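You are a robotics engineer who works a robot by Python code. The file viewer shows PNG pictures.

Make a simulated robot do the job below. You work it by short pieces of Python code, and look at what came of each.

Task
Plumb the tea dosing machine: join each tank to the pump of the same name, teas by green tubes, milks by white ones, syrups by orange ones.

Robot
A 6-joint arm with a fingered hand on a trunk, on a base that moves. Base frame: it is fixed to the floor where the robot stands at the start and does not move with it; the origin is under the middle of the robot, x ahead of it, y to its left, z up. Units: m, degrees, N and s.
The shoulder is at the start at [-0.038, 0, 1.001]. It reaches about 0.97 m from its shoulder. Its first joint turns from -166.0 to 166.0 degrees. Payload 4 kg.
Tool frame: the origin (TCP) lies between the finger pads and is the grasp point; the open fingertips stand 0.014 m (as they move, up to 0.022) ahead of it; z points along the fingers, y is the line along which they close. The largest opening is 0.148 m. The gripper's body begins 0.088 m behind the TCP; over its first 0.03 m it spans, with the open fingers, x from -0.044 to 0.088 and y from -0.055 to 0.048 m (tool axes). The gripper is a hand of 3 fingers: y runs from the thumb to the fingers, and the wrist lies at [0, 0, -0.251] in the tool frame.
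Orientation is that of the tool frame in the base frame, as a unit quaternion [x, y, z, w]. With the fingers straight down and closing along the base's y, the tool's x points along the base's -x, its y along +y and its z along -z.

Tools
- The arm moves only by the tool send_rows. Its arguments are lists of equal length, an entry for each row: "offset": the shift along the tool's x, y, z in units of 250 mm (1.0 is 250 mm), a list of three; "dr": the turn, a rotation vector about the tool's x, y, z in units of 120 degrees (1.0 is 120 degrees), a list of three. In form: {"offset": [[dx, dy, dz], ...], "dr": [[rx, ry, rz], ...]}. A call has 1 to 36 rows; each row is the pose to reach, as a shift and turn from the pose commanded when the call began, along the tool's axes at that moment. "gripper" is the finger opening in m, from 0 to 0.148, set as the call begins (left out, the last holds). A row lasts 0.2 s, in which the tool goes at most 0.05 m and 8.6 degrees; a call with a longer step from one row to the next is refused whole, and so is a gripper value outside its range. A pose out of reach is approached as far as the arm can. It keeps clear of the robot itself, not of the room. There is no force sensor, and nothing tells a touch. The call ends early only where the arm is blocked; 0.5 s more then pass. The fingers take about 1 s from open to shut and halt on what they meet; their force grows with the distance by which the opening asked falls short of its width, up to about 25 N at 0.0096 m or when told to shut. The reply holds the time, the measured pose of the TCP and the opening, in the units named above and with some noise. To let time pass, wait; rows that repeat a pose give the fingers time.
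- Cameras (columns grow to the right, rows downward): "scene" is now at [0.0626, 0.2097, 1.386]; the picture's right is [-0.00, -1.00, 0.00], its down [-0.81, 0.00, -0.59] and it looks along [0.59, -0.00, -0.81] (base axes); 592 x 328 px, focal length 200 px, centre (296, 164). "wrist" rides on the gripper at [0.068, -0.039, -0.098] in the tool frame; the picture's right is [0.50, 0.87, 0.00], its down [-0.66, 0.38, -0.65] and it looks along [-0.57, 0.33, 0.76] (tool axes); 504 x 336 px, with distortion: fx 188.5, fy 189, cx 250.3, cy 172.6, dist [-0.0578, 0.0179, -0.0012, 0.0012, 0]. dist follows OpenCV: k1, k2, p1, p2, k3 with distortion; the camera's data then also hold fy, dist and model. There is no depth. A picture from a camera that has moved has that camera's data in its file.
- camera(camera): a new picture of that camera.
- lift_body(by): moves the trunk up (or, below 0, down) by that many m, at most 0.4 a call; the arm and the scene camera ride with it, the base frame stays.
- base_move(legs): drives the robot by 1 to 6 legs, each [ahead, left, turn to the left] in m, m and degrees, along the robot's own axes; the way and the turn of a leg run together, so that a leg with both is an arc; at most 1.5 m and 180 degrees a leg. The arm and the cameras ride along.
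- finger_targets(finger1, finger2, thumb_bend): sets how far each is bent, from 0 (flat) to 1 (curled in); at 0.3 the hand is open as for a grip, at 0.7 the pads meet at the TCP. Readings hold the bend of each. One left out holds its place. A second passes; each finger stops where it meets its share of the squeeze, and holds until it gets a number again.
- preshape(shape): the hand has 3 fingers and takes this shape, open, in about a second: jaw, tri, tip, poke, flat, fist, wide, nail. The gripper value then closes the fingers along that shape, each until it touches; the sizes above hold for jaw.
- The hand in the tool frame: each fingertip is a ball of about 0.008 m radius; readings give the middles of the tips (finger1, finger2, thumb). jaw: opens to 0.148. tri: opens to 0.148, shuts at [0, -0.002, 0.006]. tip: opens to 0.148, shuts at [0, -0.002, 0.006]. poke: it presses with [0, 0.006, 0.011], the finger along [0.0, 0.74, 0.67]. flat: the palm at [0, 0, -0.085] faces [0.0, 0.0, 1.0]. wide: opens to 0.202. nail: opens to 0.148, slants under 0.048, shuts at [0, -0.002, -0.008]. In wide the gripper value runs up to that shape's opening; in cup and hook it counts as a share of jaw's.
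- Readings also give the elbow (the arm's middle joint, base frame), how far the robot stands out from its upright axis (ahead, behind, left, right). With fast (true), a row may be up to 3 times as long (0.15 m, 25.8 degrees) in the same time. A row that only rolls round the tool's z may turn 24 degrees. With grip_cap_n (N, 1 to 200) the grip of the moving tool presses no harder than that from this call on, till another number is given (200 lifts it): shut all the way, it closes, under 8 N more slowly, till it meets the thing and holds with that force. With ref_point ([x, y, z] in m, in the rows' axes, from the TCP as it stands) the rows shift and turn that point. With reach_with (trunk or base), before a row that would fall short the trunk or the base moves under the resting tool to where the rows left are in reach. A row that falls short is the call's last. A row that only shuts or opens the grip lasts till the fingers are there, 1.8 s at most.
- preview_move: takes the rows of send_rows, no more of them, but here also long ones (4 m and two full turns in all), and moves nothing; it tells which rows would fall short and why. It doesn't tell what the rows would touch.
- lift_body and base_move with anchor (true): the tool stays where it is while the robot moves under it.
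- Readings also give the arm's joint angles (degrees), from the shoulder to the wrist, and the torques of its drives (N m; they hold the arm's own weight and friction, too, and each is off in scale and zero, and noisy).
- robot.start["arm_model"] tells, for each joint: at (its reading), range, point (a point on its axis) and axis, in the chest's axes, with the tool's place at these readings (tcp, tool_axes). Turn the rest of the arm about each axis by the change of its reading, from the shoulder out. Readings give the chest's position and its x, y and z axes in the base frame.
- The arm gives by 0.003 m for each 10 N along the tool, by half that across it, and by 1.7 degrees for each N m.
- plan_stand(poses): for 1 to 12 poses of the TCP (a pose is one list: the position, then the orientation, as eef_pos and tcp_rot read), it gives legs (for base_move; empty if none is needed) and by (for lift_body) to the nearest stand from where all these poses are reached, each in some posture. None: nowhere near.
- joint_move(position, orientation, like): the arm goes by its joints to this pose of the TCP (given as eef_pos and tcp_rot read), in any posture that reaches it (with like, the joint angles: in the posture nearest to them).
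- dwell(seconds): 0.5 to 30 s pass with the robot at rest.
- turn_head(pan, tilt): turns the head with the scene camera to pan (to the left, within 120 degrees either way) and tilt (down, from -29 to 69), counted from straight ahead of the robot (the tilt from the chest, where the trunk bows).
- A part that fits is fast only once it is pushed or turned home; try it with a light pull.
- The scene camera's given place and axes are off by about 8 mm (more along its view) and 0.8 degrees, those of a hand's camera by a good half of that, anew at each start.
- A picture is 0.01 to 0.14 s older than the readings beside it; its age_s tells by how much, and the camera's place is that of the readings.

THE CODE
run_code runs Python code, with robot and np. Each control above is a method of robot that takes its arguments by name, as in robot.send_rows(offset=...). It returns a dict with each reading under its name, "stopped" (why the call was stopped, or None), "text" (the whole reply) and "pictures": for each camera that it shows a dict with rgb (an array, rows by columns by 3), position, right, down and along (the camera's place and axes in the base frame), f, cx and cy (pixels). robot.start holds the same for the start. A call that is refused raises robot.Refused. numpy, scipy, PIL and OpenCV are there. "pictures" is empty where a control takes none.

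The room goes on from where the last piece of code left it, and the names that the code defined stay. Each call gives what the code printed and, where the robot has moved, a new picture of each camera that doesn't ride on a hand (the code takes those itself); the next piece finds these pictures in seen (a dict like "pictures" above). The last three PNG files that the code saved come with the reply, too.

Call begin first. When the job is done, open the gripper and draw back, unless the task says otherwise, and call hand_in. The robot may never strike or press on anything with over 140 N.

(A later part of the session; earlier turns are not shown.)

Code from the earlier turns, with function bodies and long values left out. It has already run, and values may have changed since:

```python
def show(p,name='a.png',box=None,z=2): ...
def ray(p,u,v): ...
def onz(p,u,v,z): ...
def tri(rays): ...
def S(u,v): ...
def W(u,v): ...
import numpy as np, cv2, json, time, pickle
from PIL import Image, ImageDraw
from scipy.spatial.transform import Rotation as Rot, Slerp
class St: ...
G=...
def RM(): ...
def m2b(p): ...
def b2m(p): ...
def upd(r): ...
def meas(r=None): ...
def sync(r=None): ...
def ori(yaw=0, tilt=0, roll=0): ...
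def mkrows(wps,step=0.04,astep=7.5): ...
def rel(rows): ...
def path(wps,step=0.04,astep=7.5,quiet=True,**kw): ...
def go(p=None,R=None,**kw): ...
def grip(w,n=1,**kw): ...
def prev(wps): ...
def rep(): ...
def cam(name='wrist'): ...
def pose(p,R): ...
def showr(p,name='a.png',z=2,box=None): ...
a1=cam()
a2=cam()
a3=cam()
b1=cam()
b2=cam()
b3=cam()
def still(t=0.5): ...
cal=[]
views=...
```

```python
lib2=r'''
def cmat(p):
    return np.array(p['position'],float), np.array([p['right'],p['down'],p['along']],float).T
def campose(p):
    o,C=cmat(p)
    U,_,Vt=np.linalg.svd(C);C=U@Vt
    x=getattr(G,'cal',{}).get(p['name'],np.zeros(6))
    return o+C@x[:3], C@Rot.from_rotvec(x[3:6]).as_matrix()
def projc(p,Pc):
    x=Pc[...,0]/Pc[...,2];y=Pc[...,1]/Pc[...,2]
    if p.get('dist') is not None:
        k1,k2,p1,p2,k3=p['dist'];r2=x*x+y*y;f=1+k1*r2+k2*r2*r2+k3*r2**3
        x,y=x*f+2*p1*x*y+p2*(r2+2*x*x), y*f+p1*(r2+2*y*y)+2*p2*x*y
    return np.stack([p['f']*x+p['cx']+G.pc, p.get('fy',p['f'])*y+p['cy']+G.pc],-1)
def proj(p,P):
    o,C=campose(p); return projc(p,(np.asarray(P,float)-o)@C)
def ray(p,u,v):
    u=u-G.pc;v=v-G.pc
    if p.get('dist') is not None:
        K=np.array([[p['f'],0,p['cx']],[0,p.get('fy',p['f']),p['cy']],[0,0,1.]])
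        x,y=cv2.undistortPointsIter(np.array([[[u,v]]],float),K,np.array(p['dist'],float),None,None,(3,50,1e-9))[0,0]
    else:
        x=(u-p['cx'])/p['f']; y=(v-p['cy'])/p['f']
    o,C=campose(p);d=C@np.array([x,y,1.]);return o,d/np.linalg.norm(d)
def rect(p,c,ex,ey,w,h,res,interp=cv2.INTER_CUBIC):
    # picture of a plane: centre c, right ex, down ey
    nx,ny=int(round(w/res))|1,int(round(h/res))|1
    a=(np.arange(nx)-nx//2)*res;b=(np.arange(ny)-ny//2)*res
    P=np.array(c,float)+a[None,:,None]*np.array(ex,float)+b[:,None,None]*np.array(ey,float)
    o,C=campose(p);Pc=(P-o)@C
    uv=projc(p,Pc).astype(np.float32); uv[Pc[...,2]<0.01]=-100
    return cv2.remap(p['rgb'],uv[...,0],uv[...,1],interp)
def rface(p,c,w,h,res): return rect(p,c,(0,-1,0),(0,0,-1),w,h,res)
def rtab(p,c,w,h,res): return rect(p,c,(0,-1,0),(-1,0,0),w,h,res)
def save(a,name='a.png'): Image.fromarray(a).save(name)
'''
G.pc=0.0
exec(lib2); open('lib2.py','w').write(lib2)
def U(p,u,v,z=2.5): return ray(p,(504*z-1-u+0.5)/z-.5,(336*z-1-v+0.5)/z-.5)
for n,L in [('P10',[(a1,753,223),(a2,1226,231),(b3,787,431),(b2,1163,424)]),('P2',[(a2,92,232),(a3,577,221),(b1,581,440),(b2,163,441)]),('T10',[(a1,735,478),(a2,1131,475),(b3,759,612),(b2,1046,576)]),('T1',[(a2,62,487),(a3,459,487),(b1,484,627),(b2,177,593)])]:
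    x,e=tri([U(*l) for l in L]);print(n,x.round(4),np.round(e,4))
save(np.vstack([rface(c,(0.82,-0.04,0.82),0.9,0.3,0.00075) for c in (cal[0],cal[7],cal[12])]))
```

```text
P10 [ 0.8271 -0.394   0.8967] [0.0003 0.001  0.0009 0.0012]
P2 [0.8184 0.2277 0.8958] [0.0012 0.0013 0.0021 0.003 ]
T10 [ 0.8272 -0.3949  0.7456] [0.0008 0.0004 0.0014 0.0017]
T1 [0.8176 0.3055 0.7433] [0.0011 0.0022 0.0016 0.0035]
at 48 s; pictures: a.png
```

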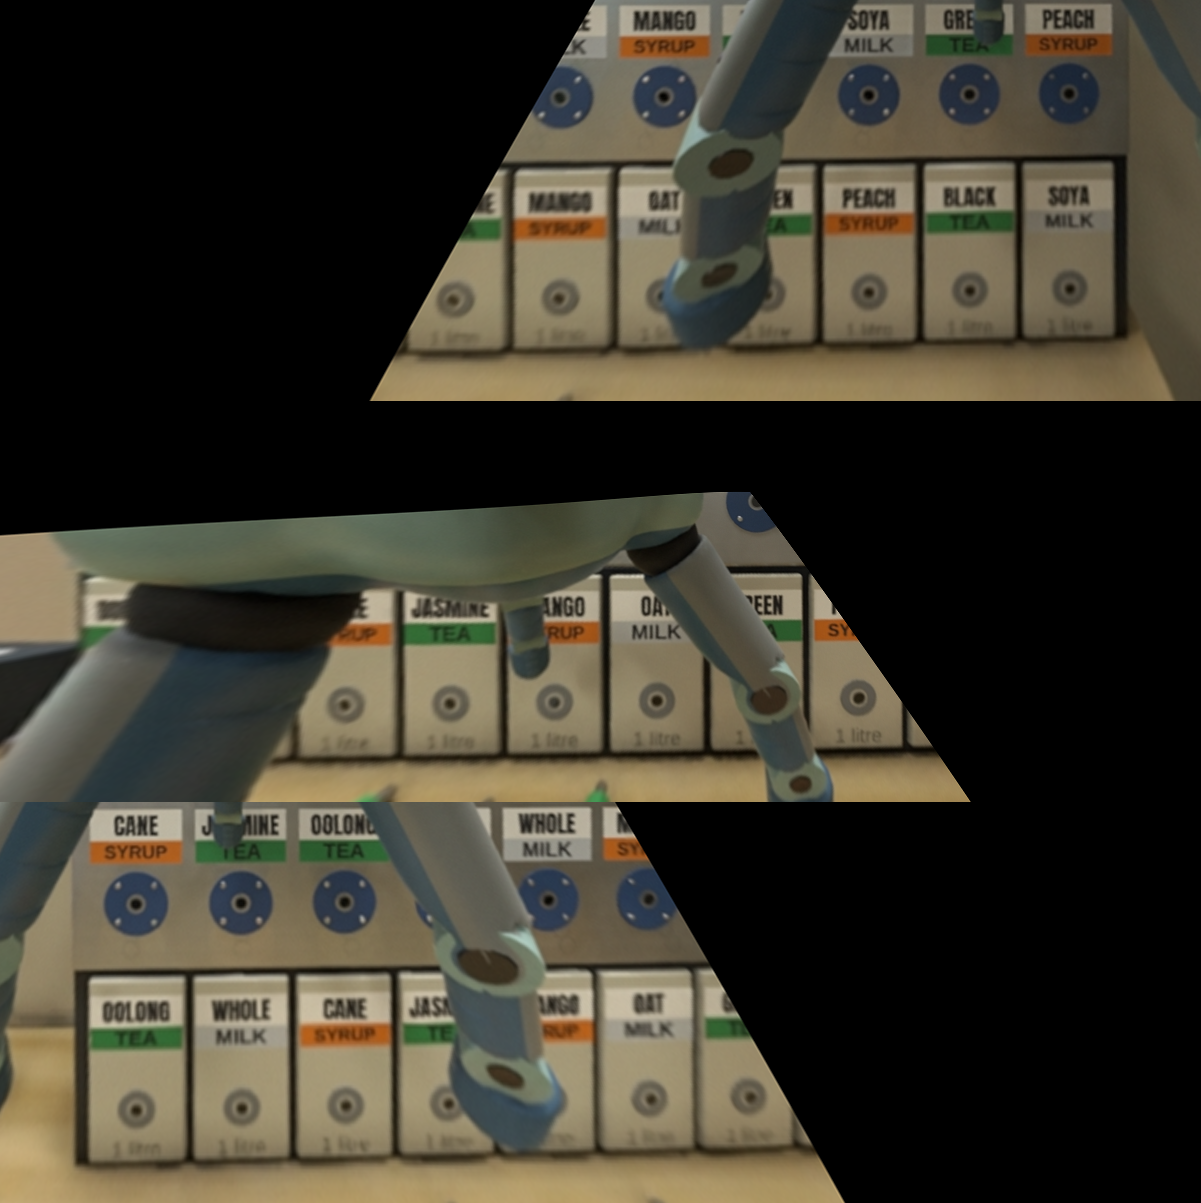

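```python
from scipy.optimize import least_squares
G.cal={'wrist':np.zeros(6),'scene':np.zeros(6)}
G.mp=np.array([0.8176,0.3055,0.744,0.896,0.078,0.0135]) # X0,Y0,zT,zP,pitch,slope
def port(row,i,mp=None):
    X0,Y0,zT,zP,pt,sl=G.mp if mp is None else mp
    return np.array([X0+sl*pt*(i-1),Y0-pt*(i-1),zT if row=='T' else zP])
res=0.0004
def templ(row):
    n=int(0.027/res) if row=='P' else int(0.017/res)
    a=np.arange(-n,n+1)*res;rr=np.hypot(a[None],a[:,None])
    if row=='P':
        t=np.where(rr<0.0235,1.,0.);t[rr<0.008]=0.15
    else:
        t=np.where(rr<0.0132,0.,1.);t[rr<0.0082]=0.7;t[rr<0.0045]=-0.7
    return cv2.GaussianBlur(t.astype(np.float32),(0,0),2.5)
TP={r_:templ(r_) for r_ in 'TP'}
def detect(p,row,i,sr=0.008):
    c=port(row,i);t=TP[row];w=t.shape[0]*res+2*sr
    o,C=campose(p)
    if ((c-o)@C)[2]<0.03: return None
    uv=proj(p,c)
    if not(12<uv[0]<p['rgb'].shape[1]-12 and 12<uv[1]<p['rgb'].shape[0]-12): return None
    a=rface(p,c,w,w,res).astype(np.float32)
    if row=='P': f=(a[...,2]-a[...,0])/(a.sum(-1)+10)
    else: f=a.mean(-1)
    m=cv2.matchTemplate(f.astype(np.float32),t,cv2.TM_CCOEFF_NORMED)
    y,x=np.unravel_index(m.argmax(),m.shape)
    if not(0<x<m.shape[1]-1 and 0<y<m.shape[0]-1): return None
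    dx=.5*(m[y,x-1]-m[y,x+1])/(m[y,x-1]-2*m[y,x]+m[y,x+1]);dy=.5*(m[y-1,x]-m[y+1,x])/(m[y-1,x]-2*m[y,x]+m[y+1,x])
    q=c+np.array([0,-(x+dx-m.shape[1]//2)*res,-(y+dy-m.shape[0]//2)*res])
    return proj(p,q),float(m[y,x]),q-c
def collect(views,th=0.88):
    obs=[]
    for p in views:
        for row in 'TP':
            for i in range(1,11):
                d=detect(p,row,i)
                if d and d[1]>(th if row=='T' else th+0.05): obs.append((p,row,i,d[0],d[1]))
    return obs
def resid(x):
    G.cal['wrist']=x[:6]
    return np.concatenate([proj(p,port(row,i,x[6:12]))-uv for p,row,i,uv,sc in obs])
for it in range(3):
    obs=collect(cal,0.82 if it==0 else 0.86)
    sol=least_squares(resid,np.r_[G.cal['wrist'],G.mp],loss='soft_l1',f_scale=0.4,x_scale=0.01)
    G.cal['wrist']=sol.x[:6];G.mp=sol.x[6:12]
    e=resid(sol.x).reshape(-1,2)
    print(len(obs),sum(o[1]=='T' for o in obs),'rms',np.sqrt((e**2).mean()).round(3),(sol.x[:3]*1000).round(2),np.degrees(sol.x[3:6]).round(2),G.mp.round(5))
for p in cal:
    k=[j for j,o in enumerate(obs) if o[0] is p];print(p['id'],len(k),e[k].mean(0).round(2),e[k].std(0).round(2))
for row in 'TP':
    for i in range(1,11):
        L=[ray(o[0],*o[3]) for o in obs if o[1]==row and o[2]==i]
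        if len(L)>2: print(row,i,len(L),((tri(L)[0]-port(row,i))*1000).round(1))
```

```text
95 69 rms 0.443 [ 0.96  3.49 -7.31] [-0.39  0.17  0.09] [0.81358 0.30812 0.75147 0.90401 0.07789 0.01717]
91 72 rms 0.469 [ 1.14  4.05 -8.02] [-0.37  0.21  0.1 ] [0.8127  0.30819 0.75228 0.90476 0.07785 0.01774]
91 72 rms 0.469 [ 1.14  4.05 -8.02] [-0.37  0.21  0.1 ] [0.8127  0.30819 0.75228 0.90477 0.07785 0.01774]
6 7 [-0.25 -0.24] [0.13 0.12]
7 6 [-0.5   0.09] [0.4  0.08]
8 6 [ 0.73 -0.19] [0.09 0.08]
9 4 [0.12 0.32] [0.09 0.16]
10 5 [-0.06 -0.65] [0.2  0.11]
11 9 [-0.01  0.42] [0.25 0.16]
12 9 [ 0.08 -0.11] [0.11 0.18]
13 5 [-0.16  0.24] [0.29 0.08]
14 6 [0.82 0.28] [0.18 0.05]
15 11 [ 0.28 -0.19] [0.08 0.17]
16 6 [ 0.15 -0.87] [0.29 0.05]
17 3 [ 0.17 -0.05] [0.02 0.07]
18 8 [-1.07  0.43] [0.32 0.16]
19 6 [-0.47  0.25] [0.38 0.18]
T 1 4 [ 1.3  1.  -1.6]
T 2 5 [ 0.6  0.4 -0.5]
T 3 7 [ 0.3  0.2 -0.2]
T 4 8 [ 0.2 -0.3 -0.3]
T 5 10 [-0.3 -0.6  0.4]
T 6 9 [ 0.   0.2 -0.5]
T 7 6 [ 0.4 -0.2 -0.6]
T 8 10 [-0.5 -0.   0.5]
T 9 8 [-0.6  0.   0.7]
T 10 5 [ 0.  -0.2  0.3]
P 3 3 [ 2.1  0.7 -1.2]
P 6 4 [-0.2 -0.1  0. ]
at 48 s; pictures: none, as the robot has not moved
```

```python
for p in cal[:14]:
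    o,C=cmat(p);tp,tR=p['tcp']
    print(p['id'],((tR.T@(o-tp))*1000).round(2),Rot.from_matrix(tR.T@C).as_rotvec(degrees=True).round(2),p['age_s'],p['base'])
def collect(views,th=0.86):
    obs=[]
    for p in views:
        for row in 'TP':
            for i in range(1,11):
                d=detect(p,row,i,0.004)
                if d and d[1]>th: obs.append((p,row,i,d[0],d[1]))
    return obs
print(sorted([round(o[4],2) for o in collect(cal,0.5) if o[1]=='P']))
p=cal[0]
save(np.vstack([np.hstack([rface(p,port(row,i),0.06,0.06,0.0002) for i in (8,9,10)]) for p,row in ((cal[0],'P'),(cal[1],'T'))]))
```

```text
6 [ 66.7  -38.82 -98.9 ] [-37.07 -21.3   57.4 ] 0.096 [0.1748, -0.0014, 15.8]
7 [ 68.15 -38.57 -98.32] [-36.99 -21.3   57.36] 0.087 [0.1748, -0.0014, 15.8]
8 [ 67.24 -41.05 -97.88] [-37.06 -21.28  57.32] 0.113 [0.1748, -0.0014, 15.8]
9 [ 67.21 -39.53 -97.88] [-36.86 -21.31  57.19] 0.085 [0.1748, -0.0014, 15.8]
10 [ 67.33 -39.32 -97.49] [-36.99 -21.21  57.43] 0.095 [0.1748, -0.0014, 15.8]
11 [ 68.74 -39.38 -96.19] [-36.85 -21.42  57.32] 0.114 [0.1748, -0.0014, 15.8]
12 [ 67.04 -40.53 -98.49] [-37.06 -21.28  57.46] 0.105 [0.1748, -0.0014, 15.8]
13 [ 67.79 -40.61 -97.03] [-36.99 -21.29  57.3 ] 0.114 [0.1748, -0.0014, 15.8]
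14 [ 67.66 -39.02 -97.61] [-36.87 -21.35  57.38] 0.116 [0.1748, -0.0014, 15.8]
15 [ 67.74 -41.31 -98.18] [-37.09 -21.3   57.25] 0.103 [0.1748, -0.0014, 15.8]
16 [ 67.11 -40.3  -98.88] [-36.93 -21.44  57.37] 0.093 [0.1748, -0.0014, 15.8]
17 [ 67.67 -39.78 -97.34] [-36.81 -21.5   57.42] 0.109 [0.1748, -0.0014, 15.8]
18 [ 67.8  -40.5  -97.74] [-36.93 -21.27  57.43] 0.106 [0.1748, -0.0014, 15.8]
19 [ 68.1  -38.36 -97.27] [-36.83 -21.49  57.39] 0.097 [0.1748, -0.0014, 15.8]
[0.5, 0.51, 0.54, 0.58, 0.6, 0.6, 0.62, 0.67, 0.71, 0.72, 0.74, 0.75, 0.78, 0.85, 0.85, 0.86, 0.87, 0.89, 0.9, 0.9, 0.9, 0.9, 0.91, 0.91, 0.91, 0.93, 0.93, 0.93, 0.93, 0.94, 0.94, 0.94, 0.94, 0.94, 0.94, 0.94, 0.95, 0.95, 0.95, 0.95, 0.95, 0.95, 0.95]
at 48 s; pictures: a.png
```

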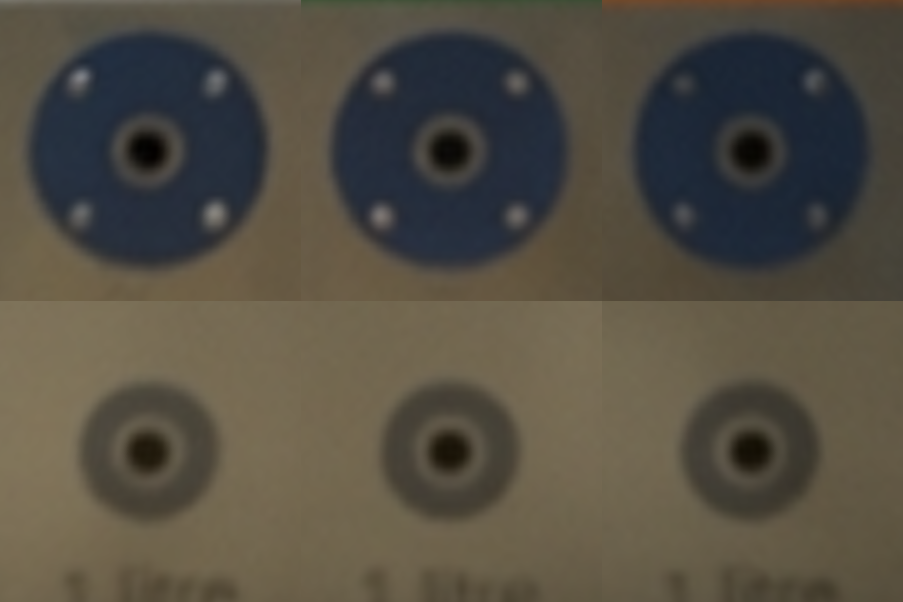

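```python
G.mo=np.mean([p['tcp'][1].T@(np.array(p['position'])-p['tcp'][0]) for p in cal],0)
G.mR=Rot.from_matrix([p['tcp'][1].T@np.array([p['right'],p['down'],p['along']]).T for p in cal]).mean().as_matrix()
print(G.mo)
G.src='cam'
def cmat(p):
    if p['name']=='wrist' and G.src!='cam':
        tp,tR=p['tcp' if G.src in('tcp','mix') else 'cmd']
        if G.src=='mix':
            C=np.array([p['right'],p['down'],p['along']],float).T; tR=C@G.mR.T
        return tp+tR@G.mo, tR@G.mR
    return np.array(p['position'],float), np.array([p['right'],p['down'],p['along']],float).T
obs=collect(cal,0.885)
x0=np.r_[G.cal['wrist'],G.mp]
for src in ('cam','tcp','mix','cmd'):
    G.src=src
    sol=least_squares(resid,x0,loss='soft_l1',f_scale=0.4,x_scale=0.01)
    e=resid(sol.x).reshape(-1,2)
    print(src,len(obs),'rms',np.sqrt((e**2).mean()).round(3),(sol.x[:3]*1000).round(2),np.degrees(sol.x[3:6]).round(2),sol.x[6:].round(5))
```

```text
[ 0.06759171 -0.03979133 -0.09779941]
cam 95 rms 0.469 [ 1.2   3.89 -7.9 ] [-0.4   0.18  0.09] [0.81293 0.30824 0.75212 0.90465 0.07787 0.01775]
tcp 95 rms 0.451 [  1.43   4.49 -10.09] [-0.5   0.14  0.14] [0.81269 0.3091  0.75378 0.90619 0.07802 0.01632]
mix 95 rms 0.462 [  1.77   5.78 -10.55] [-0.41  0.11  0.14] [0.81253 0.30904 0.75486 0.90721 0.07796 0.01605]
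cmd 95 rms 0.504 [ 2.67  4.67 -9.24] [-0.41  0.06  0.14] [0.81281 0.30948 0.75292 0.9056  0.07791 0.01879]
at 48 s; pictures: none, as the robot has not moved
```

```python
G.src='tcp'
sol=least_squares(resid,x0,loss='soft_l1',f_scale=0.4,x_scale=0.01);G.cal['wrist']=sol.x[:6].copy();G.mp=sol.x[6:].copy()
def crop(p,box,z=4,marks=[],rot=True):
    im=Image.fromarray(p['rgb']).crop(box);im=im.resize((int(im.width*z),int(im.height*z)),Image.BICUBIC)
    d=ImageDraw.Draw(im)
    for m in marks:
        uv,r_,col=m
        if np.ndim(uv)==2:
            pts=[((a-box[0]+.5)*z-.5,(b-box[1]+.5)*z-.5) for a,b in uv];d.line(pts,fill=col)
        else:
            x,y=(uv[0]-box[0]+.5)*z-.5,(uv[1]-box[1]+.5)*z-.5
            d.ellipse([x-r_*z,y-r_*z,x+r_*z,y+r_*z],outline=col)
    return np.array(im.rotate(180) if rot else im)
def tipmarks(p,col):
    tp,tR=p['tcp'];o,C=campose(p);M=[]
    for t in p['tips']:
        P=tp+tR@np.array(t);d=(P-o);d/=np.linalg.norm(d);e1=np.cross(d,[0,0,1.]);e1/=np.linalg.norm(e1);e2=np.cross(d,e1)
        M.append((proj(p,np.array([P+0.008*(np.cos(a)*e1+np.sin(a)*e2) for a in np.linspace(0,6.283,30)])),0,col))
    return M
def both(p):
    M=tipmarks(p,'red');c=G.cal['wrist'];G.cal['wrist']=np.zeros(6);M+=tipmarks(p,'yellow');G.cal['wrist']=c;return M
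go((0.62,-0.2,0.85),ori(0,20,0));still()
tipv=[cam()];ims=[]
for sh in ('jaw','nail'):
    upd(robot.preshape(shape=sh))
    for w in (0.06,0.035,0.014):
        r=grip(w,2);still();print(sh,w,r['width'],G.last['fingertips'],G.last['bend']);p=cam();tipv.append(p)
        ims.append(crop(p,(170,70,330,230),2.7,both(p)))
save(np.vstack([np.hstack(ims[:3]),np.hstack(ims[3:])]))
save(crop(tipv[0],(60,40,440,260),3,both(tipv[0])),'b.png')
```

```text
jaw 0.06 0.0607 [[0.0331, 0.0188, 0.0056], [-0.0337, 0.0186, 0.005], [-0.0003, -0.0382, 0.0055]] [0.54, 0.54, 0.54]
jaw 0.035 0.0346 [[0.0223, 0.0127, 0.0051], [-0.0228, 0.0114, 0.0057], [-0.0004, -0.0259, 0.0053]] [0.61, 0.61, 0.61]
jaw 0.014 0.0133 [[0.0122, 0.0083, 0.006], [-0.013, 0.0068, 0.0061], [-0.0001, -0.015, 0.0066]] [0.66, 0.66, 0.67]
nail 0.06 0.0592 [[0.0329, 0.0193, -0.0012], [-0.032, 0.0194, -0.0007], [-0.0001, -0.0378, -0.0004]] [0.55, 0.56, 0.46]
nail 0.035 0.0346 [[0.0216, 0.013, -0.0095], [-0.0226, 0.0135, -0.008], [0.0, -0.0263, -0.0085]] [0.65, 0.65, 0.54]
nail 0.014 0.0124 [[0.0122, 0.0076, -0.008], [-0.0134, 0.0061, -0.0075], [-0.0002, -0.0146, -0.0077]] [0.72, 0.72, 0.59]
at 65 s; pictures: scene, a.png, b.png
```

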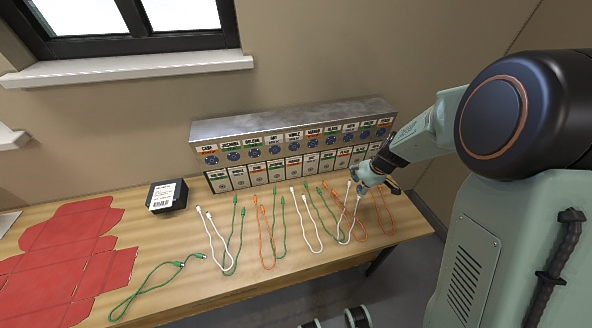

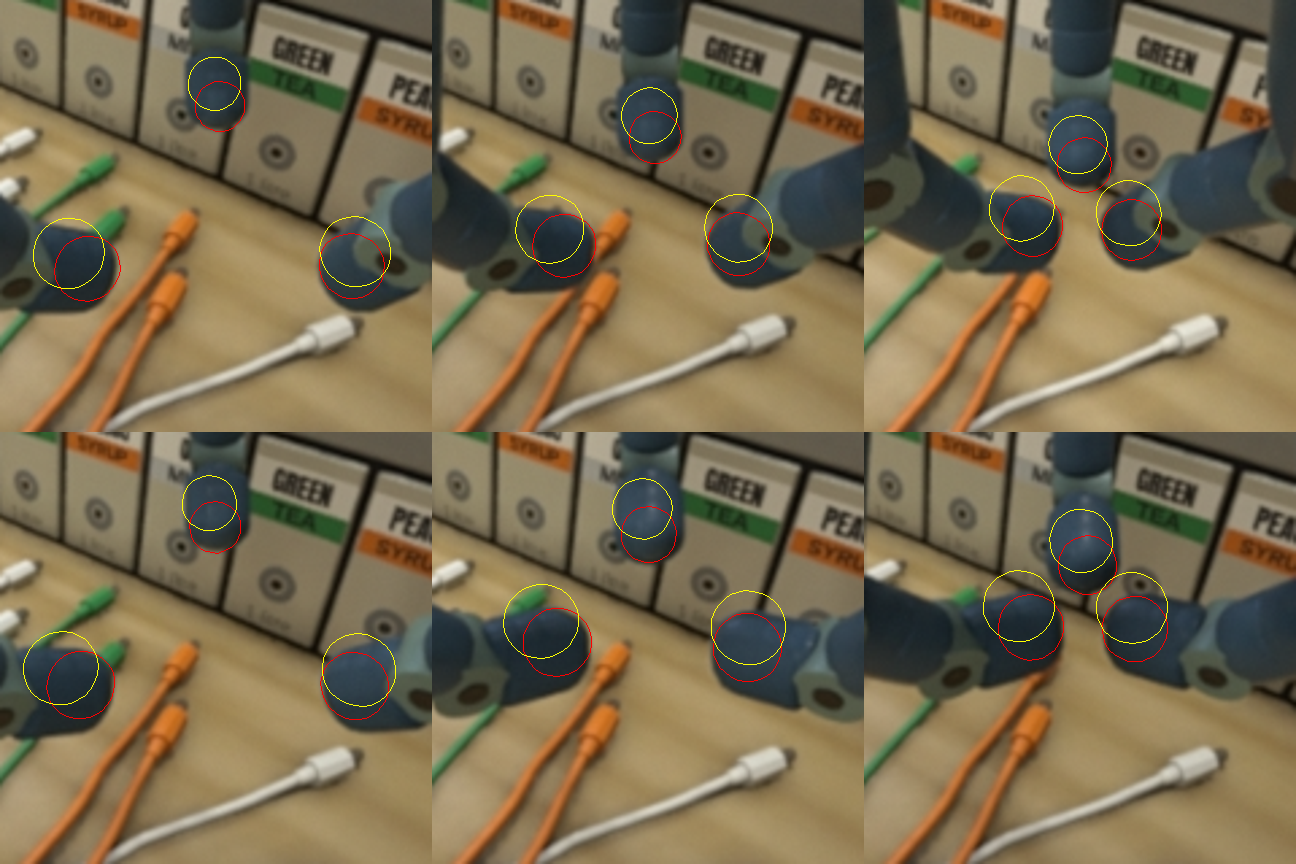

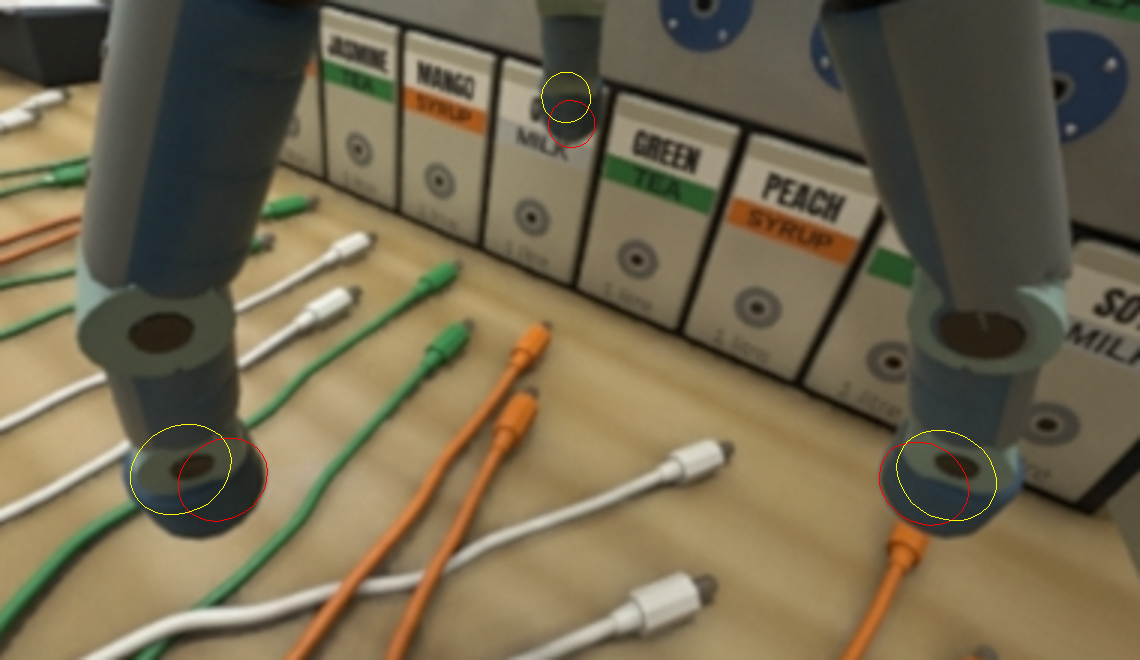

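```python
upd(robot.preshape(shape='jaw'))
tv=[]
for p,o in [((0.72,-0.37,0.80),(0,-15,30)),((0.70,-0.37,0.76),(0,0,30)),((0.70,-0.37,0.76),(0,0,-50)),((0.68,-0.42,0.77),(0,10,0))]:
    go(p,ori(*o));still();rep();tv.append(cam())
save(np.vstack([np.hstack([rtab(p,(0.71,-0.37,0.715),0.15,0.15,0.00025) for p in pp]) for pp in (tv[:2],tv[2:])]))
```

```text
t 68.5 p [ 0.7171 -0.3671  0.8016] err [-2.9  2.9  1.6] aerr [ 0.2 -0.7  0.4] w 0.1479 q [27.4, 67.2, 0.0, 19.2, -1.3, 96.2, -87.7]
t 70.0 p [ 0.6976 -0.3662  0.7613] err [-2.4  3.8  1.3] aerr [-0.  -0.4  0.7] w 0.1479 q [30.5, 48.0, 0.0, 65.2, 6.9, 56.8, -94.1]
t 73.4 p [ 0.6978 -0.3644  0.7614] err [-2.2  5.6  1.4] aerr [-0.6 -0.1 -0.4] w 0.1479 q [30.1, 47.9, 0.0, 65.3, 6.2, 56.8, -172.3]
t 75.7 p [ 0.6778 -0.4164  0.7722] err [-2.2  3.6  2.2] aerr [-0.1 -0.5  0.7] w 0.1479 q [37.7, 44.0, 0.0, 73.8, 18.4, 46.0, -139.0]
at 76 s; pictures: scene, a.png
```

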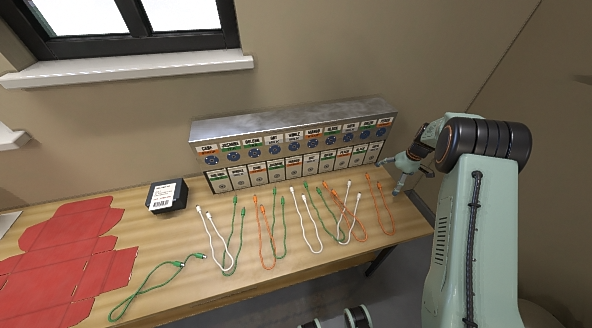

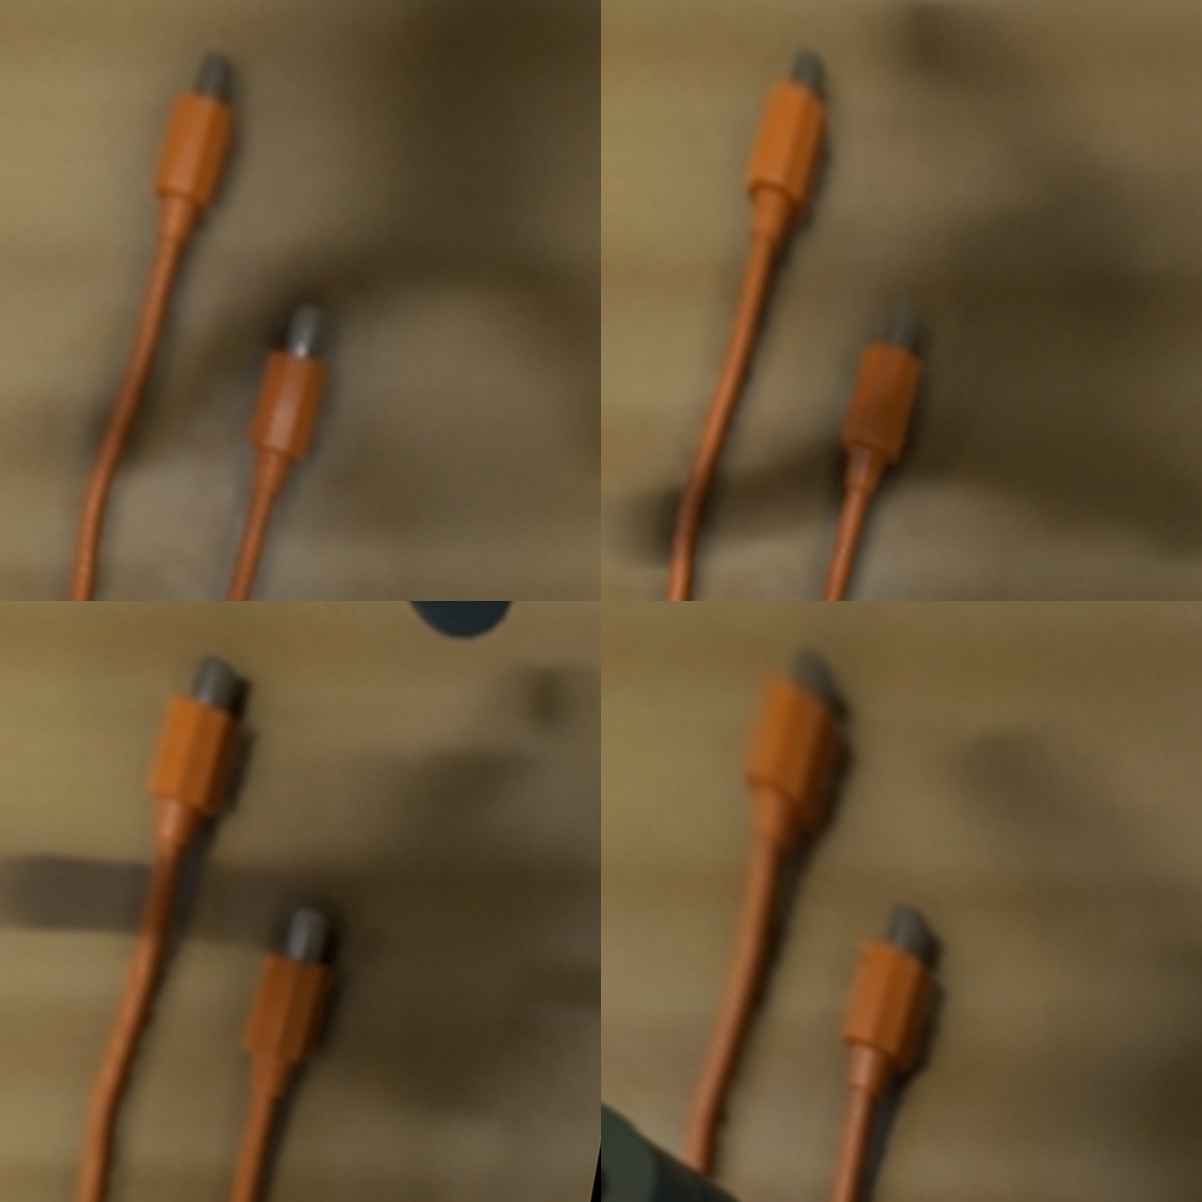

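```python
sync()
go((0.60,-0.3,0.95),ori(0,10,0))
go((0.50,-0.02,1.05),ori(0,10,90));still();rep()
r=upd(robot.turn_head(pan=-30,tilt=30))
ims=[]
for f,t in [(0.3,0.0),(0.3,0.15),(0.3,0.6),(0.3,0.7),(0.3,0.8),(0.3,0.9),(0.3,1.0),(0.6,1.0)]:
    r=upd(robot.finger_targets(finger1=f,finger2=f,thumb_bend=t));print(f,t,r['fingertips'],r['bend'],r['width'])
    p=cam('scene');uv=proj(p,meas()[0]).astype(int)
    ims.append(crop(p,(uv[0]-50,uv[1]-80,uv[0]+70,uv[1]+40),2.8,rot=False))
save(np.vstack([np.hstack(ims[:4]),np.hstack(ims[4:])]))
showr(cam(),'b.png',2)
```

```text
t 80.6 p [ 0.4986 -0.0217  1.0489] err [-1.4 -1.7 -1.1] aerr [-0.1 -0.3 -0.1] w 0.1479 q [-5.4, -19.3, 0.0, 117.7, -2.5, 60.2, 6.7]
0.3 0.0 [[0.0707, 0.0414, 0.0059], [-0.0707, 0.0416, 0.0061], [0.0005, -0.1117, -0.0152]] [0.3, 0.3, 0.0] 0.1548
0.3 0.15 [[0.0707, 0.0414, 0.0059], [-0.0707, 0.0416, 0.0061], [-0.0003, -0.0983, -0.003]] [0.3, 0.3, 0.16] 0.1418
0.3 0.6 [[0.0707, 0.0414, 0.0059], [-0.0707, 0.0416, 0.0061], [0.0006, -0.0523, 0.0133]] [0.3, 0.3, 0.31] 0.1022
0.3 0.7 [[0.0707, 0.0414, 0.0059], [-0.0707, 0.0416, 0.0061], [0.0004, -0.0076, 0.0047]] [0.3, 0.3, 0.7] 0.0712
0.3 0.8 [[0.0707, 0.0414, 0.0059], [-0.0707, 0.0416, 0.0061], [0.0004, 0.0082, -0.0056]] [0.3, 0.3, 0.8] 0.064
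0.3 0.9 [[0.0707, 0.0414, 0.0059], [-0.0707, 0.0416, 0.0061], [0.0, 0.0209, -0.0192]] [0.3, 0.3, 0.95] 0.0633
0.3 1.0 [[0.0707, 0.0414, 0.0059], [-0.0707, 0.0416, 0.0061], [0.0001, 0.0276, -0.0419]] [0.3, 0.3, 1.0] 0.0718
0.6 1.0 [[0.029, 0.0164, 0.0099], [-0.0283, 0.0174, 0.0102], [0.0006, 0.0268, -0.0432]] [0.55, 0.55, 1.0] 0.0456
at 91 s; pictures: scene, a.png, b.png
```

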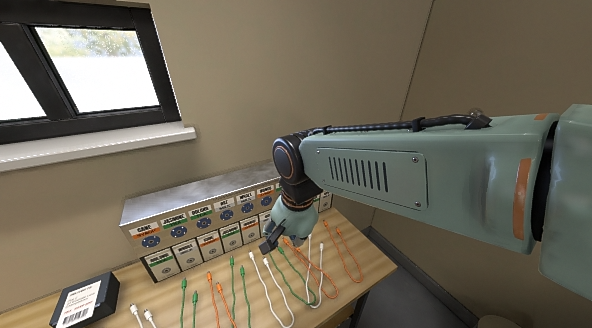

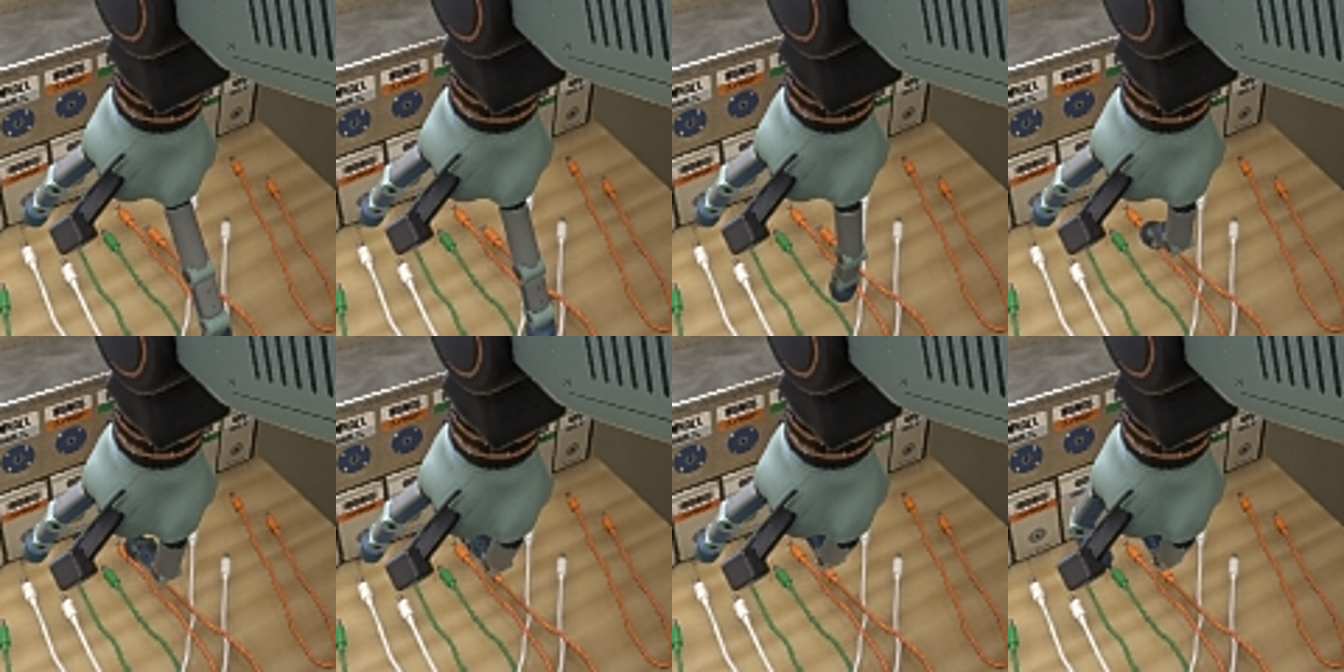

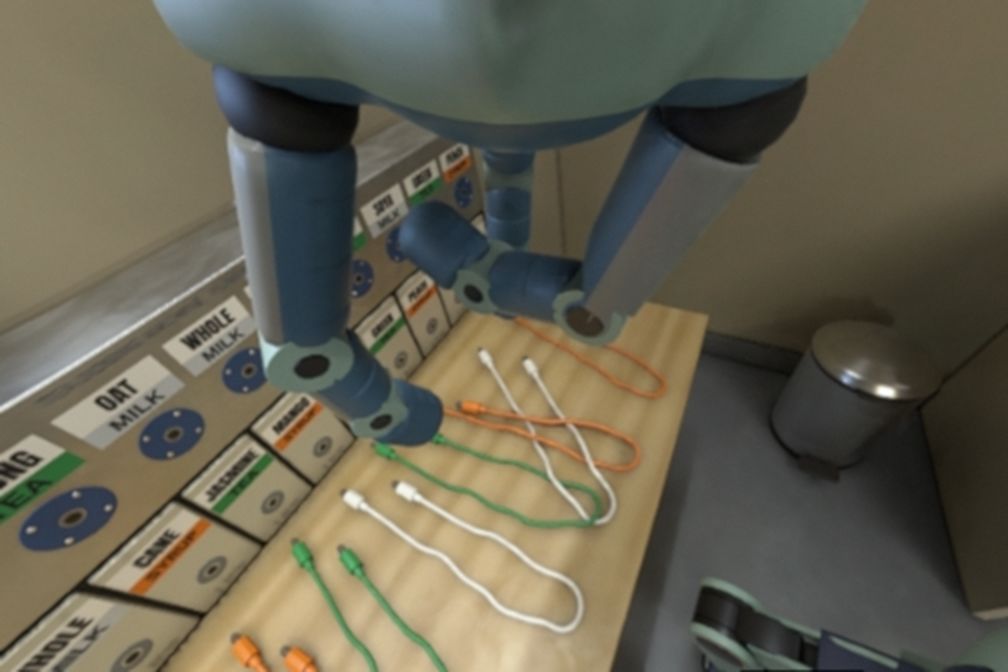

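```python
def ft(f1=None,f2=None,th=None,n=1):
    kw={k:v for k,v in (('finger1',f1),('finger2',f2),('thumb_bend',th)) if v is not None}
    r=upd(robot.finger_targets(**kw))
    for _ in range(n-1): r=upd(robot.dwell(seconds=0.8))
    return r
def tipinfo():
    T=np.array(G.last['fingertips']);return 'r %s z %s gap %.1f bend %s'%((np.hypot(T[:,0],T[:,1])*1000).round(1),(T[:,2]*1000).round(1),np.linalg.norm(T[1]-T[2])*1000-16,G.last['bend'])
ft(0.3,0.3,None,2);ft(None,None,0.5,3);print(tipinfo())
ft(1.0,None,None,4);print(tipinfo())
for b in (0.55,0.6,0.63,0.66,0.68,0.6):
    ft(None,b,b,2);print(b,tipinfo(),G.last['fingertips'])
r=upd(robot.lift_body(by=0.15));print(r['text']);sync()
```

```text
r [82.7 82.1 41.7] z [5.5 6.6 4.7] gap 92.8 bend [0.3, 0.3, 0.44]
r [20.3 82.1 35.7] z [-45.8   6.6   1.3] gap 88.8 bend [1.0, 0.3, 0.4]
0.55 r [20.3 36.1 25.7] z [-45.8   6.1  -1.8] gap 38.6 bend [1.0, 0.55, 0.56] [[-0.0178, -0.0098, -0.0458], [-0.0314, 0.0178, 0.0061], [0.0007, -0.0257, -0.0018]]
0.6 r [20.3 26.1 17.5] z [-45.8   5.7  -0.7] gap 22.7 bend [1.0, 0.6, 0.61] [[-0.0178, -0.0098, -0.0458], [-0.0222, 0.0138, 0.0057], [-0.0003, -0.0175, -0.0007]]
0.63 r [20.3 21.5 12.7] z [-45.8   6.4  -0.4] gap 14.9 bend [1.0, 0.63, 0.64] [[-0.0178, -0.0098, -0.0458], [-0.0185, 0.011, 0.0064], [0.0001, -0.0127, -0.0004]]
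0.66 r [20.3 15.2  8.9] z [-45.8   6.    0.3] gap 6.2 bend [1.0, 0.66, 0.67] [[-0.0178, -0.0098, -0.0458], [-0.0128, 0.0082, 0.006], [0.0002, -0.0089, 0.0003]]
0.68 r [20.3 11.7  4.9] z [-45.8   5.2  -0.5] gap -0.3 bend [1.0, 0.68, 0.69] [[-0.0178, -0.0098, -0.0458], [-0.0102, 0.0058, 0.0052], [-0.0003, -0.0049, -0.0005]]
0.6 r [20.3 26.3 18.3] z [-45.8   5.2  -0.6] gap 22.7 bend [1.0, 0.6, 0.61] [[-0.0178, -0.0098, -0.0458], [-0.0234, 0.0121, 0.0052], [-0.0002, -0.0183, -0.0006]]
time_s: 112.2
eef_pos: [0.485, 0.1124, 1.1975]
tcp_rot: [0.604, 0.792, 0.07, 0.054]
width: 0.0334
shape: fingers
bend: [1.0, 0.6, 0.61]
fingertips: [[-0.0178, -0.0098, -0.0458], [-0.0234, 0.0121, 0.0052], [-0.0002, -0.0183, -0.0006]]
joint angles: [-5.3, -17.0, 0.0, 121.4, -1.9, 60.0, 6.4]
joint torques: [-1.68, -4.79, -0.36, -9.46, 0.02, -0.29, 0.03]
elbow: [0.1272, -0.0208, 1.5281]
trunk travel left (down, up): [-0.3, 0.017]
robot x, y, heading: [0.1747, -0.0015, 15.8]
stands out: [0.362, 0.26, 0.366, 0.26]
chest position: [0.1325, -0.0142, 1.1548]
chest axes: [[0.9582, 0.2691, -0.097], [-0.2704, 0.9628, 0.0], [0.0933, 0.0262, 0.9953]]
head pan, tilt: [-29.9, 30.1]
at 112 s; pictures: scene
```

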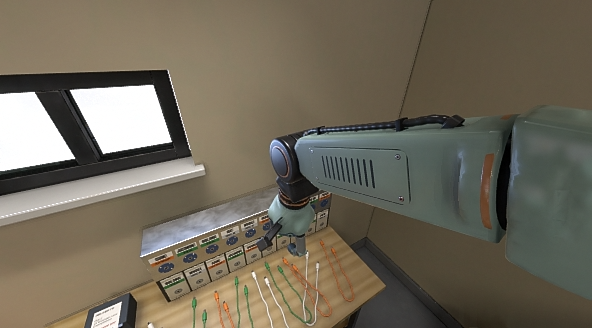

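```python
ims=[crop(cam(),(130,60,370,280),2)]
upd(robot.preshape(shape='jaw'));print(tipinfo())
grip(0.08,2);print(tipinfo())
ft(0.7,None,None,1);print(tipinfo())
ft(1.0,None,None,3);print(tipinfo())
ims.append(crop(cam(),(130,60,370,280),2))
for b in (0.55,0.6,0.63,0.66,0.68,0.6):
    ft(None,b,b,1);print(b,tipinfo(),G.last['fingertips'])
ims.append(crop(cam(),(130,60,370,280),2))
save(np.hstack(ims))
r=upd(robot.turn_head(pan=-15,tilt=55))
```

```text
r [81.1 81.4 80.3] z [6.3 5.7 6.4] gap 124.5 bend [0.31, 0.31, 0.32]
r [48.5 46.8 48.4] z [5.  5.5 6. ] gap 66.5 bend [0.49, 0.49, 0.49]
r [16.9 47.4 48.4] z [7.8 5.9 6. ] gap 67.3 bend [0.64, 0.49, 0.49]
r [20.6 47.4 48.4] z [-44.8   5.9   6. ] gap 67.3 bend [1.0, 0.49, 0.34]
0.55 r [20.6 35.2 30.9] z [-44.8   5.9   1.8] gap 41.3 bend [1.0, 0.55, 0.39] [[-0.0176, -0.0108, -0.0448], [-0.0307, 0.0173, 0.0059], [0.0001, -0.0309, 0.0018]]
0.6 r [20.6 26.7 17.4] z [-44.8   5.5  -2.2] gap 23.0 bend [1.0, 0.6, 0.61] [[-0.0176, -0.0108, -0.0448], [-0.0231, 0.0133, 0.0055], [-0.0003, -0.0174, -0.0022]]
0.63 r [20.6 21.2 13.7] z [-44.8   6.   -0.7] gap 15.3 bend [1.0, 0.63, 0.64] [[-0.0176, -0.0108, -0.0448], [-0.0181, 0.011, 0.006], [0.0, -0.0137, -0.0007]]
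0.66 r [20.6 16.1  8.3] z [-44.8   5.8  -0.6] gap 6.9 bend [1.0, 0.66, 0.67] [[-0.0176, -0.0108, -0.0448], [-0.0138, 0.0082, 0.0058], [0.0008, -0.0083, -0.0006]]
0.68 r [20.6 12.3  5.3] z [-44.8   5.5  -0.2] gap 1.2 bend [1.0, 0.68, 0.7] [[-0.0176, -0.0108, -0.0448], [-0.0107, 0.006, 0.0055], [0.0011, -0.0052, -0.0002]]
0.6 r [20.6 25.1 19.1] z [-44.8   6.1  -1.3] gap 23.0 bend [1.0, 0.6, 0.61] [[-0.0176, -0.0108, -0.0448], [-0.0218, 0.0124, 0.0061], [0.0, -0.0191, -0.0013]]
at 126 s; pictures: scene, a.png
```

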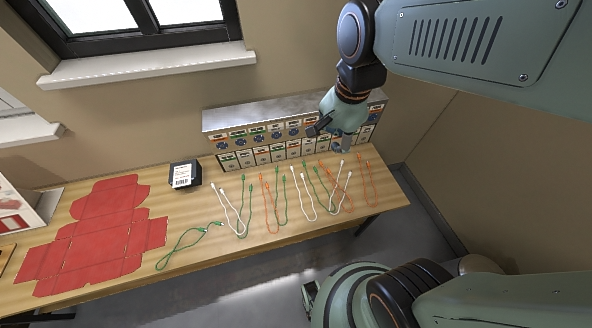

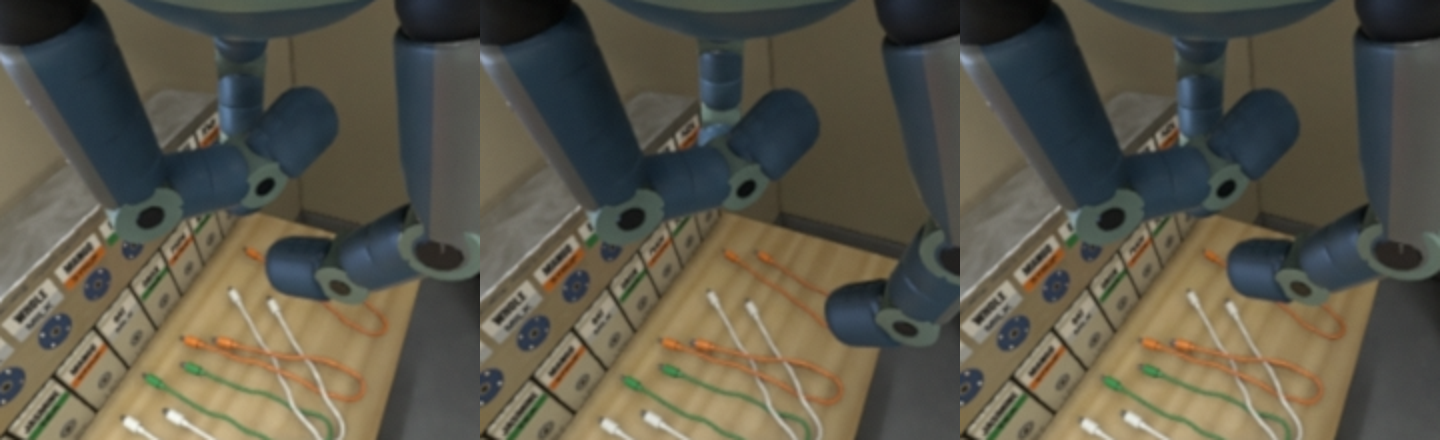

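```python
def tipinfo():
    T=np.array(G.last['fingertips']);return 'r %s z %s gap %.1f mid %s bend %s'%((np.hypot(T[:,0],T[:,1])*1000).round(1),(T[:,2]*1000).round(1),np.linalg.norm(T[1]-T[0])*1000-16,((T[0]+T[1])*500).round(1),G.last['bend'])
r=upd(robot.lift_body(by=-0.15));sync()
upd(robot.preshape(shape='jaw'));grip(0.08,2)
ft(None,None,0.75,1);ft(None,None,1.0,3);print(tipinfo())
ims=[]
for b in (0.55,0.58,0.61,0.64,0.66,0.7,0.8,0.58):
    ft(b,b,None,1);print(b,tipinfo())
    if b in(0.58,0.64): ims.append(crop(cam(),(130,60,370,280),2))
save(np.hstack(ims))
r=upd(robot.turn_head(pan=-20,tilt=69))
r=upd(robot.lift_body(by=-0.07));print(r['text']);sync()
```

```text
r [47.7 47.6 28.1] z [  6.7   6.  -38.6] gap 66.8 mid [-0.2 23.6  6.4] bend [0.49, 0.48, 1.0]
0.55 r [35.  36.  28.1] z [  5.9   5.9 -38.6] gap 45.7 mid [-0.5 17.6  5.9] bend [0.55, 0.55, 1.0]
0.58 r [32.6 32.2 28.1] z [  5.8   5.3 -38.6] gap 40.3 mid [ 0.1 16.   5.5] bend [0.57, 0.57, 1.0]
0.61 r [24.  24.1 28.1] z [  5.3   6.4 -38.6] gap 26.3 mid [-0.3 11.4  5.9] bend [0.61, 0.61, 1.0]
0.64 r [19.6 19.3 28.1] z [  5.3   5.7 -38.6] gap 17.8 mid [0.4 9.6 5.5] bend [0.64, 0.64, 1.0]
0.66 r [16.2 16.1 28.1] z [  6.1   6.  -38.6] gap 11.6 mid [0.1 8.4 6. ] bend [0.66, 0.66, 1.0]
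0.7 r [ 8.   8.1 27.9] z [  6.4   5.8 -40.9] gap -1.9 mid [-0.1  4.   6.1] bend [0.7, 0.69, 1.0]
0.8 r [ 5.7  6.9 26.8] z [  0.8   0.  -41.1] gap -4.2 mid [-0.7 -2.2  0.4] bend [0.74, 0.73, 1.0]
0.58 r [31.7 31.7 28.3] z [  6.    6.3 -38.9] gap 38.5 mid [-0.1 16.2  6.2] bend [0.57, 0.57, 1.0]
time_s: 146.5
eef_pos: [0.487, 0.1115, 0.9789]
tcp_rot: [0.605, 0.792, 0.071, 0.053]
width: 0.0384
shape: fingers
bend: [0.57, 0.57, 1.0]
fingertips: [[0.0272, 0.0163, 0.006], [-0.0273, 0.0162, 0.0063], [-0.0005, 0.0295, -0.038]]
joint angles: [-5.8, -22.6, 0.0, 118.6, -2.5, 61.0, 7.0]
joint torques: [-0.49, -5.74, -0.08, -9.53, 0.05, -0.3, 0.03]
elbow: [0.1292, -0.0257, 1.3013]
trunk travel left (down, up): [-0.08, 0.237]
robot x, y, heading: [0.1748, -0.0014, 15.8]
stands out: [0.366, 0.317, 0.346, 0.26]
chest position: [0.1215, -0.0156, 0.9334]
chest axes: [[0.9382, 0.2635, -0.2245], [-0.2704, 0.9628, 0.0], [0.2162, 0.0607, 0.9745]]
head pan, tilt: [-19.9, 68.7]
at 147 s; pictures: scene, a.png
```

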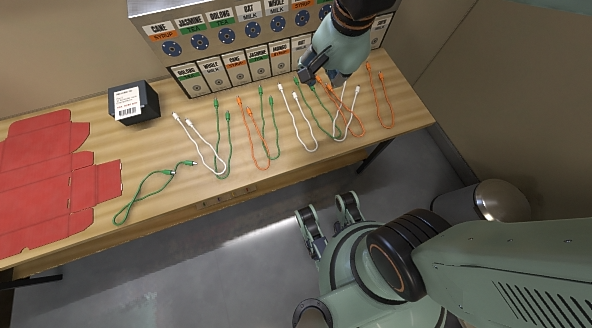

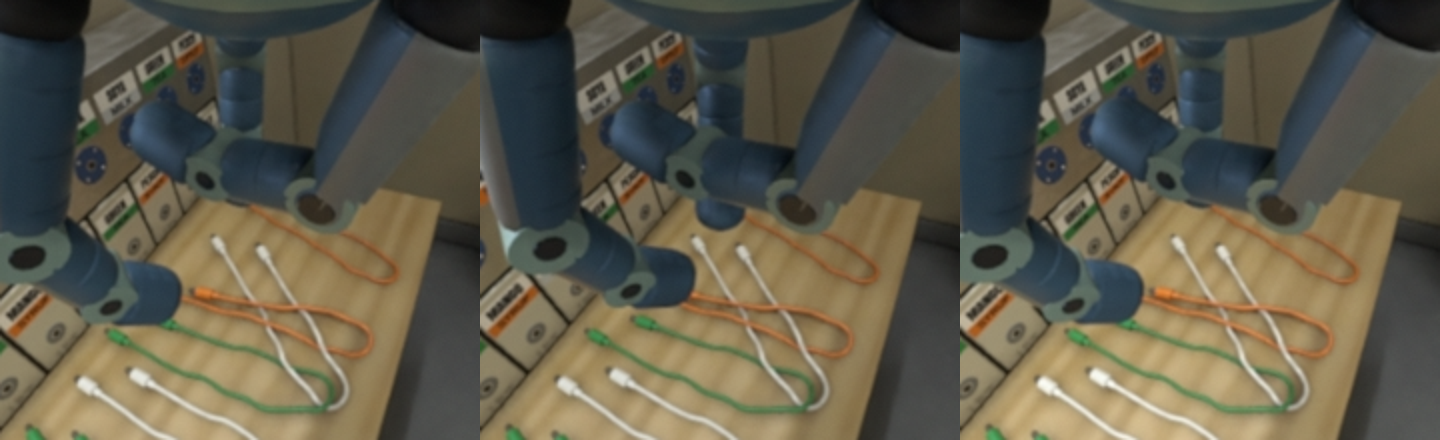

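```python
r=upd(robot.lift_body(by=-0.05));sync()
PC=np.array([0,0.0087,0.006]);TILT=25
def hp(p,yaw=0,pitch=0,bank=0):
    # hand pose with the pinch centre at p
    R=Rot.from_euler('z',yaw,degrees=True).as_matrix()@Rot.from_euler('x',bank,degrees=True).as_matrix()@ori(0,TILT+pitch,90)
    return np.array(p,float)-R@PC,R
def pinch():
    p,R=meas();return p+R@PC
mv=[]
go((0.60,-0.05,0.90),ori(0,5,30))
for Y in (0.38,0.18,-0.02,-0.18,-0.34):
    go((0.66 if abs(Y)<0.3 else 0.63,Y,0.86),ori(0,5,30));still();rep();mv.append(cam())
def mosaic(views,c,w,h,res,bad=None):
    out=None
    for p in views:
        a=rtab(p,c,w,h,res).astype(float)
        q=dict(p);m=np.zeros(p['rgb'].shape,np.uint8);m[:]=255
        if p['name']=='wrist': m[HM]=0
        q['rgb']=m;mm=rect(q,c,(0,-1,0),(-1,0,0),w,h,res,cv2.INTER_LINEAR)[...,0]>250
        ny,nx=mm.shape;Yg=c[1]-(np.arange(nx)-nx//2)*res;Xg=c[0]-(np.arange(ny)-ny//2)*res
        o=campose(p)[0];d=np.hypot(Yg[None]-o[1],Xg[:,None]-o[0]);d[~mm]=9
        if out is None: out=a;best=d
        else: k=d<best;out[k]=a[k];best=np.minimum(best,d)
    return out.astype(np.uint8)
st=np.stack([p['rgb'] for p in mv]).astype(float)
rgb=np.median(st,0);blue=(rgb[...,2]>rgb[...,0]*0.85)&(st.std(0).mean(-1)<14)
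HM=cv2.dilate(cv2.morphologyEx(blue.astype(np.uint8),cv2.MORPH_CLOSE,np.ones((15,15),np.uint8)),np.ones((9,9),np.uint8))>0
HM[260:]=True
def grid(a,c,res,step=0.05):
    im=Image.fromarray(a);d=ImageDraw.Draw(im);ny,nx=a.shape[:2]
    for Y in np.arange(-1,1,step):
        x=nx//2-(Y-c[1])/res
        if 0<x<nx: d.line([x,0,x,8],fill='yellow');d.text((x+2,8),'%.2f'%Y,fill='yellow')
    for X in np.arange(0,1,step):
        y=ny//2-(X-c[0])/res
        if 0<y<ny: d.line([0,y,8,y],fill='yellow');d.text((9,y-5),'%.2f'%X,fill='yellow')
    return np.array(im)
c=(0.63,0.05,0.713)
save(grid(mosaic(mv,c,1.1,0.44,0.0007),c,0.0007))
```

```text
t 153.3 p [0.6281 0.3805 0.8594] err [-1.9  0.5 -0.6] aerr [ 0.  0. -0.] w 0.0385 q [-47.8, 31.5, 0.0, 58.5, -14.4, 77.5, -10.2]
t 155.4 p [0.6605 0.1804 0.861 ] err [0.5 0.4 1. ] aerr [-0.1 -0.  -0. ] w 0.0385 q [-28.3, 13.4, 0.0, 84.6, -9.9, 65.5, -28.5]
t 157.3 p [ 0.6606 -0.0205  0.8596] err [ 0.6 -0.5 -0.4] aerr [-0.1 -0.  -0. ] w 0.0386 q [-3.3, 4.5, 0.0, 95.9, -1.3, 60.6, -55.8]
t 159.0 p [ 0.6595 -0.1803  0.8598] err [-0.5 -0.3 -0.2] aerr [-0.  -0.1  0.1] w 0.0384 q [18.4, 7.6, 0.0, 92.3, 6.6, 62.1, -80.1]
t 161.0 p [ 0.6286 -0.3409  0.8606] err [-1.4 -0.9  0.6] aerr [-0.  -0.1  0.1] w 0.0384 q [37.9, 15.3, 0.0, 83.3, 12.5, 66.7, -101.0]
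at 161 s; pictures: scene, a.png
```

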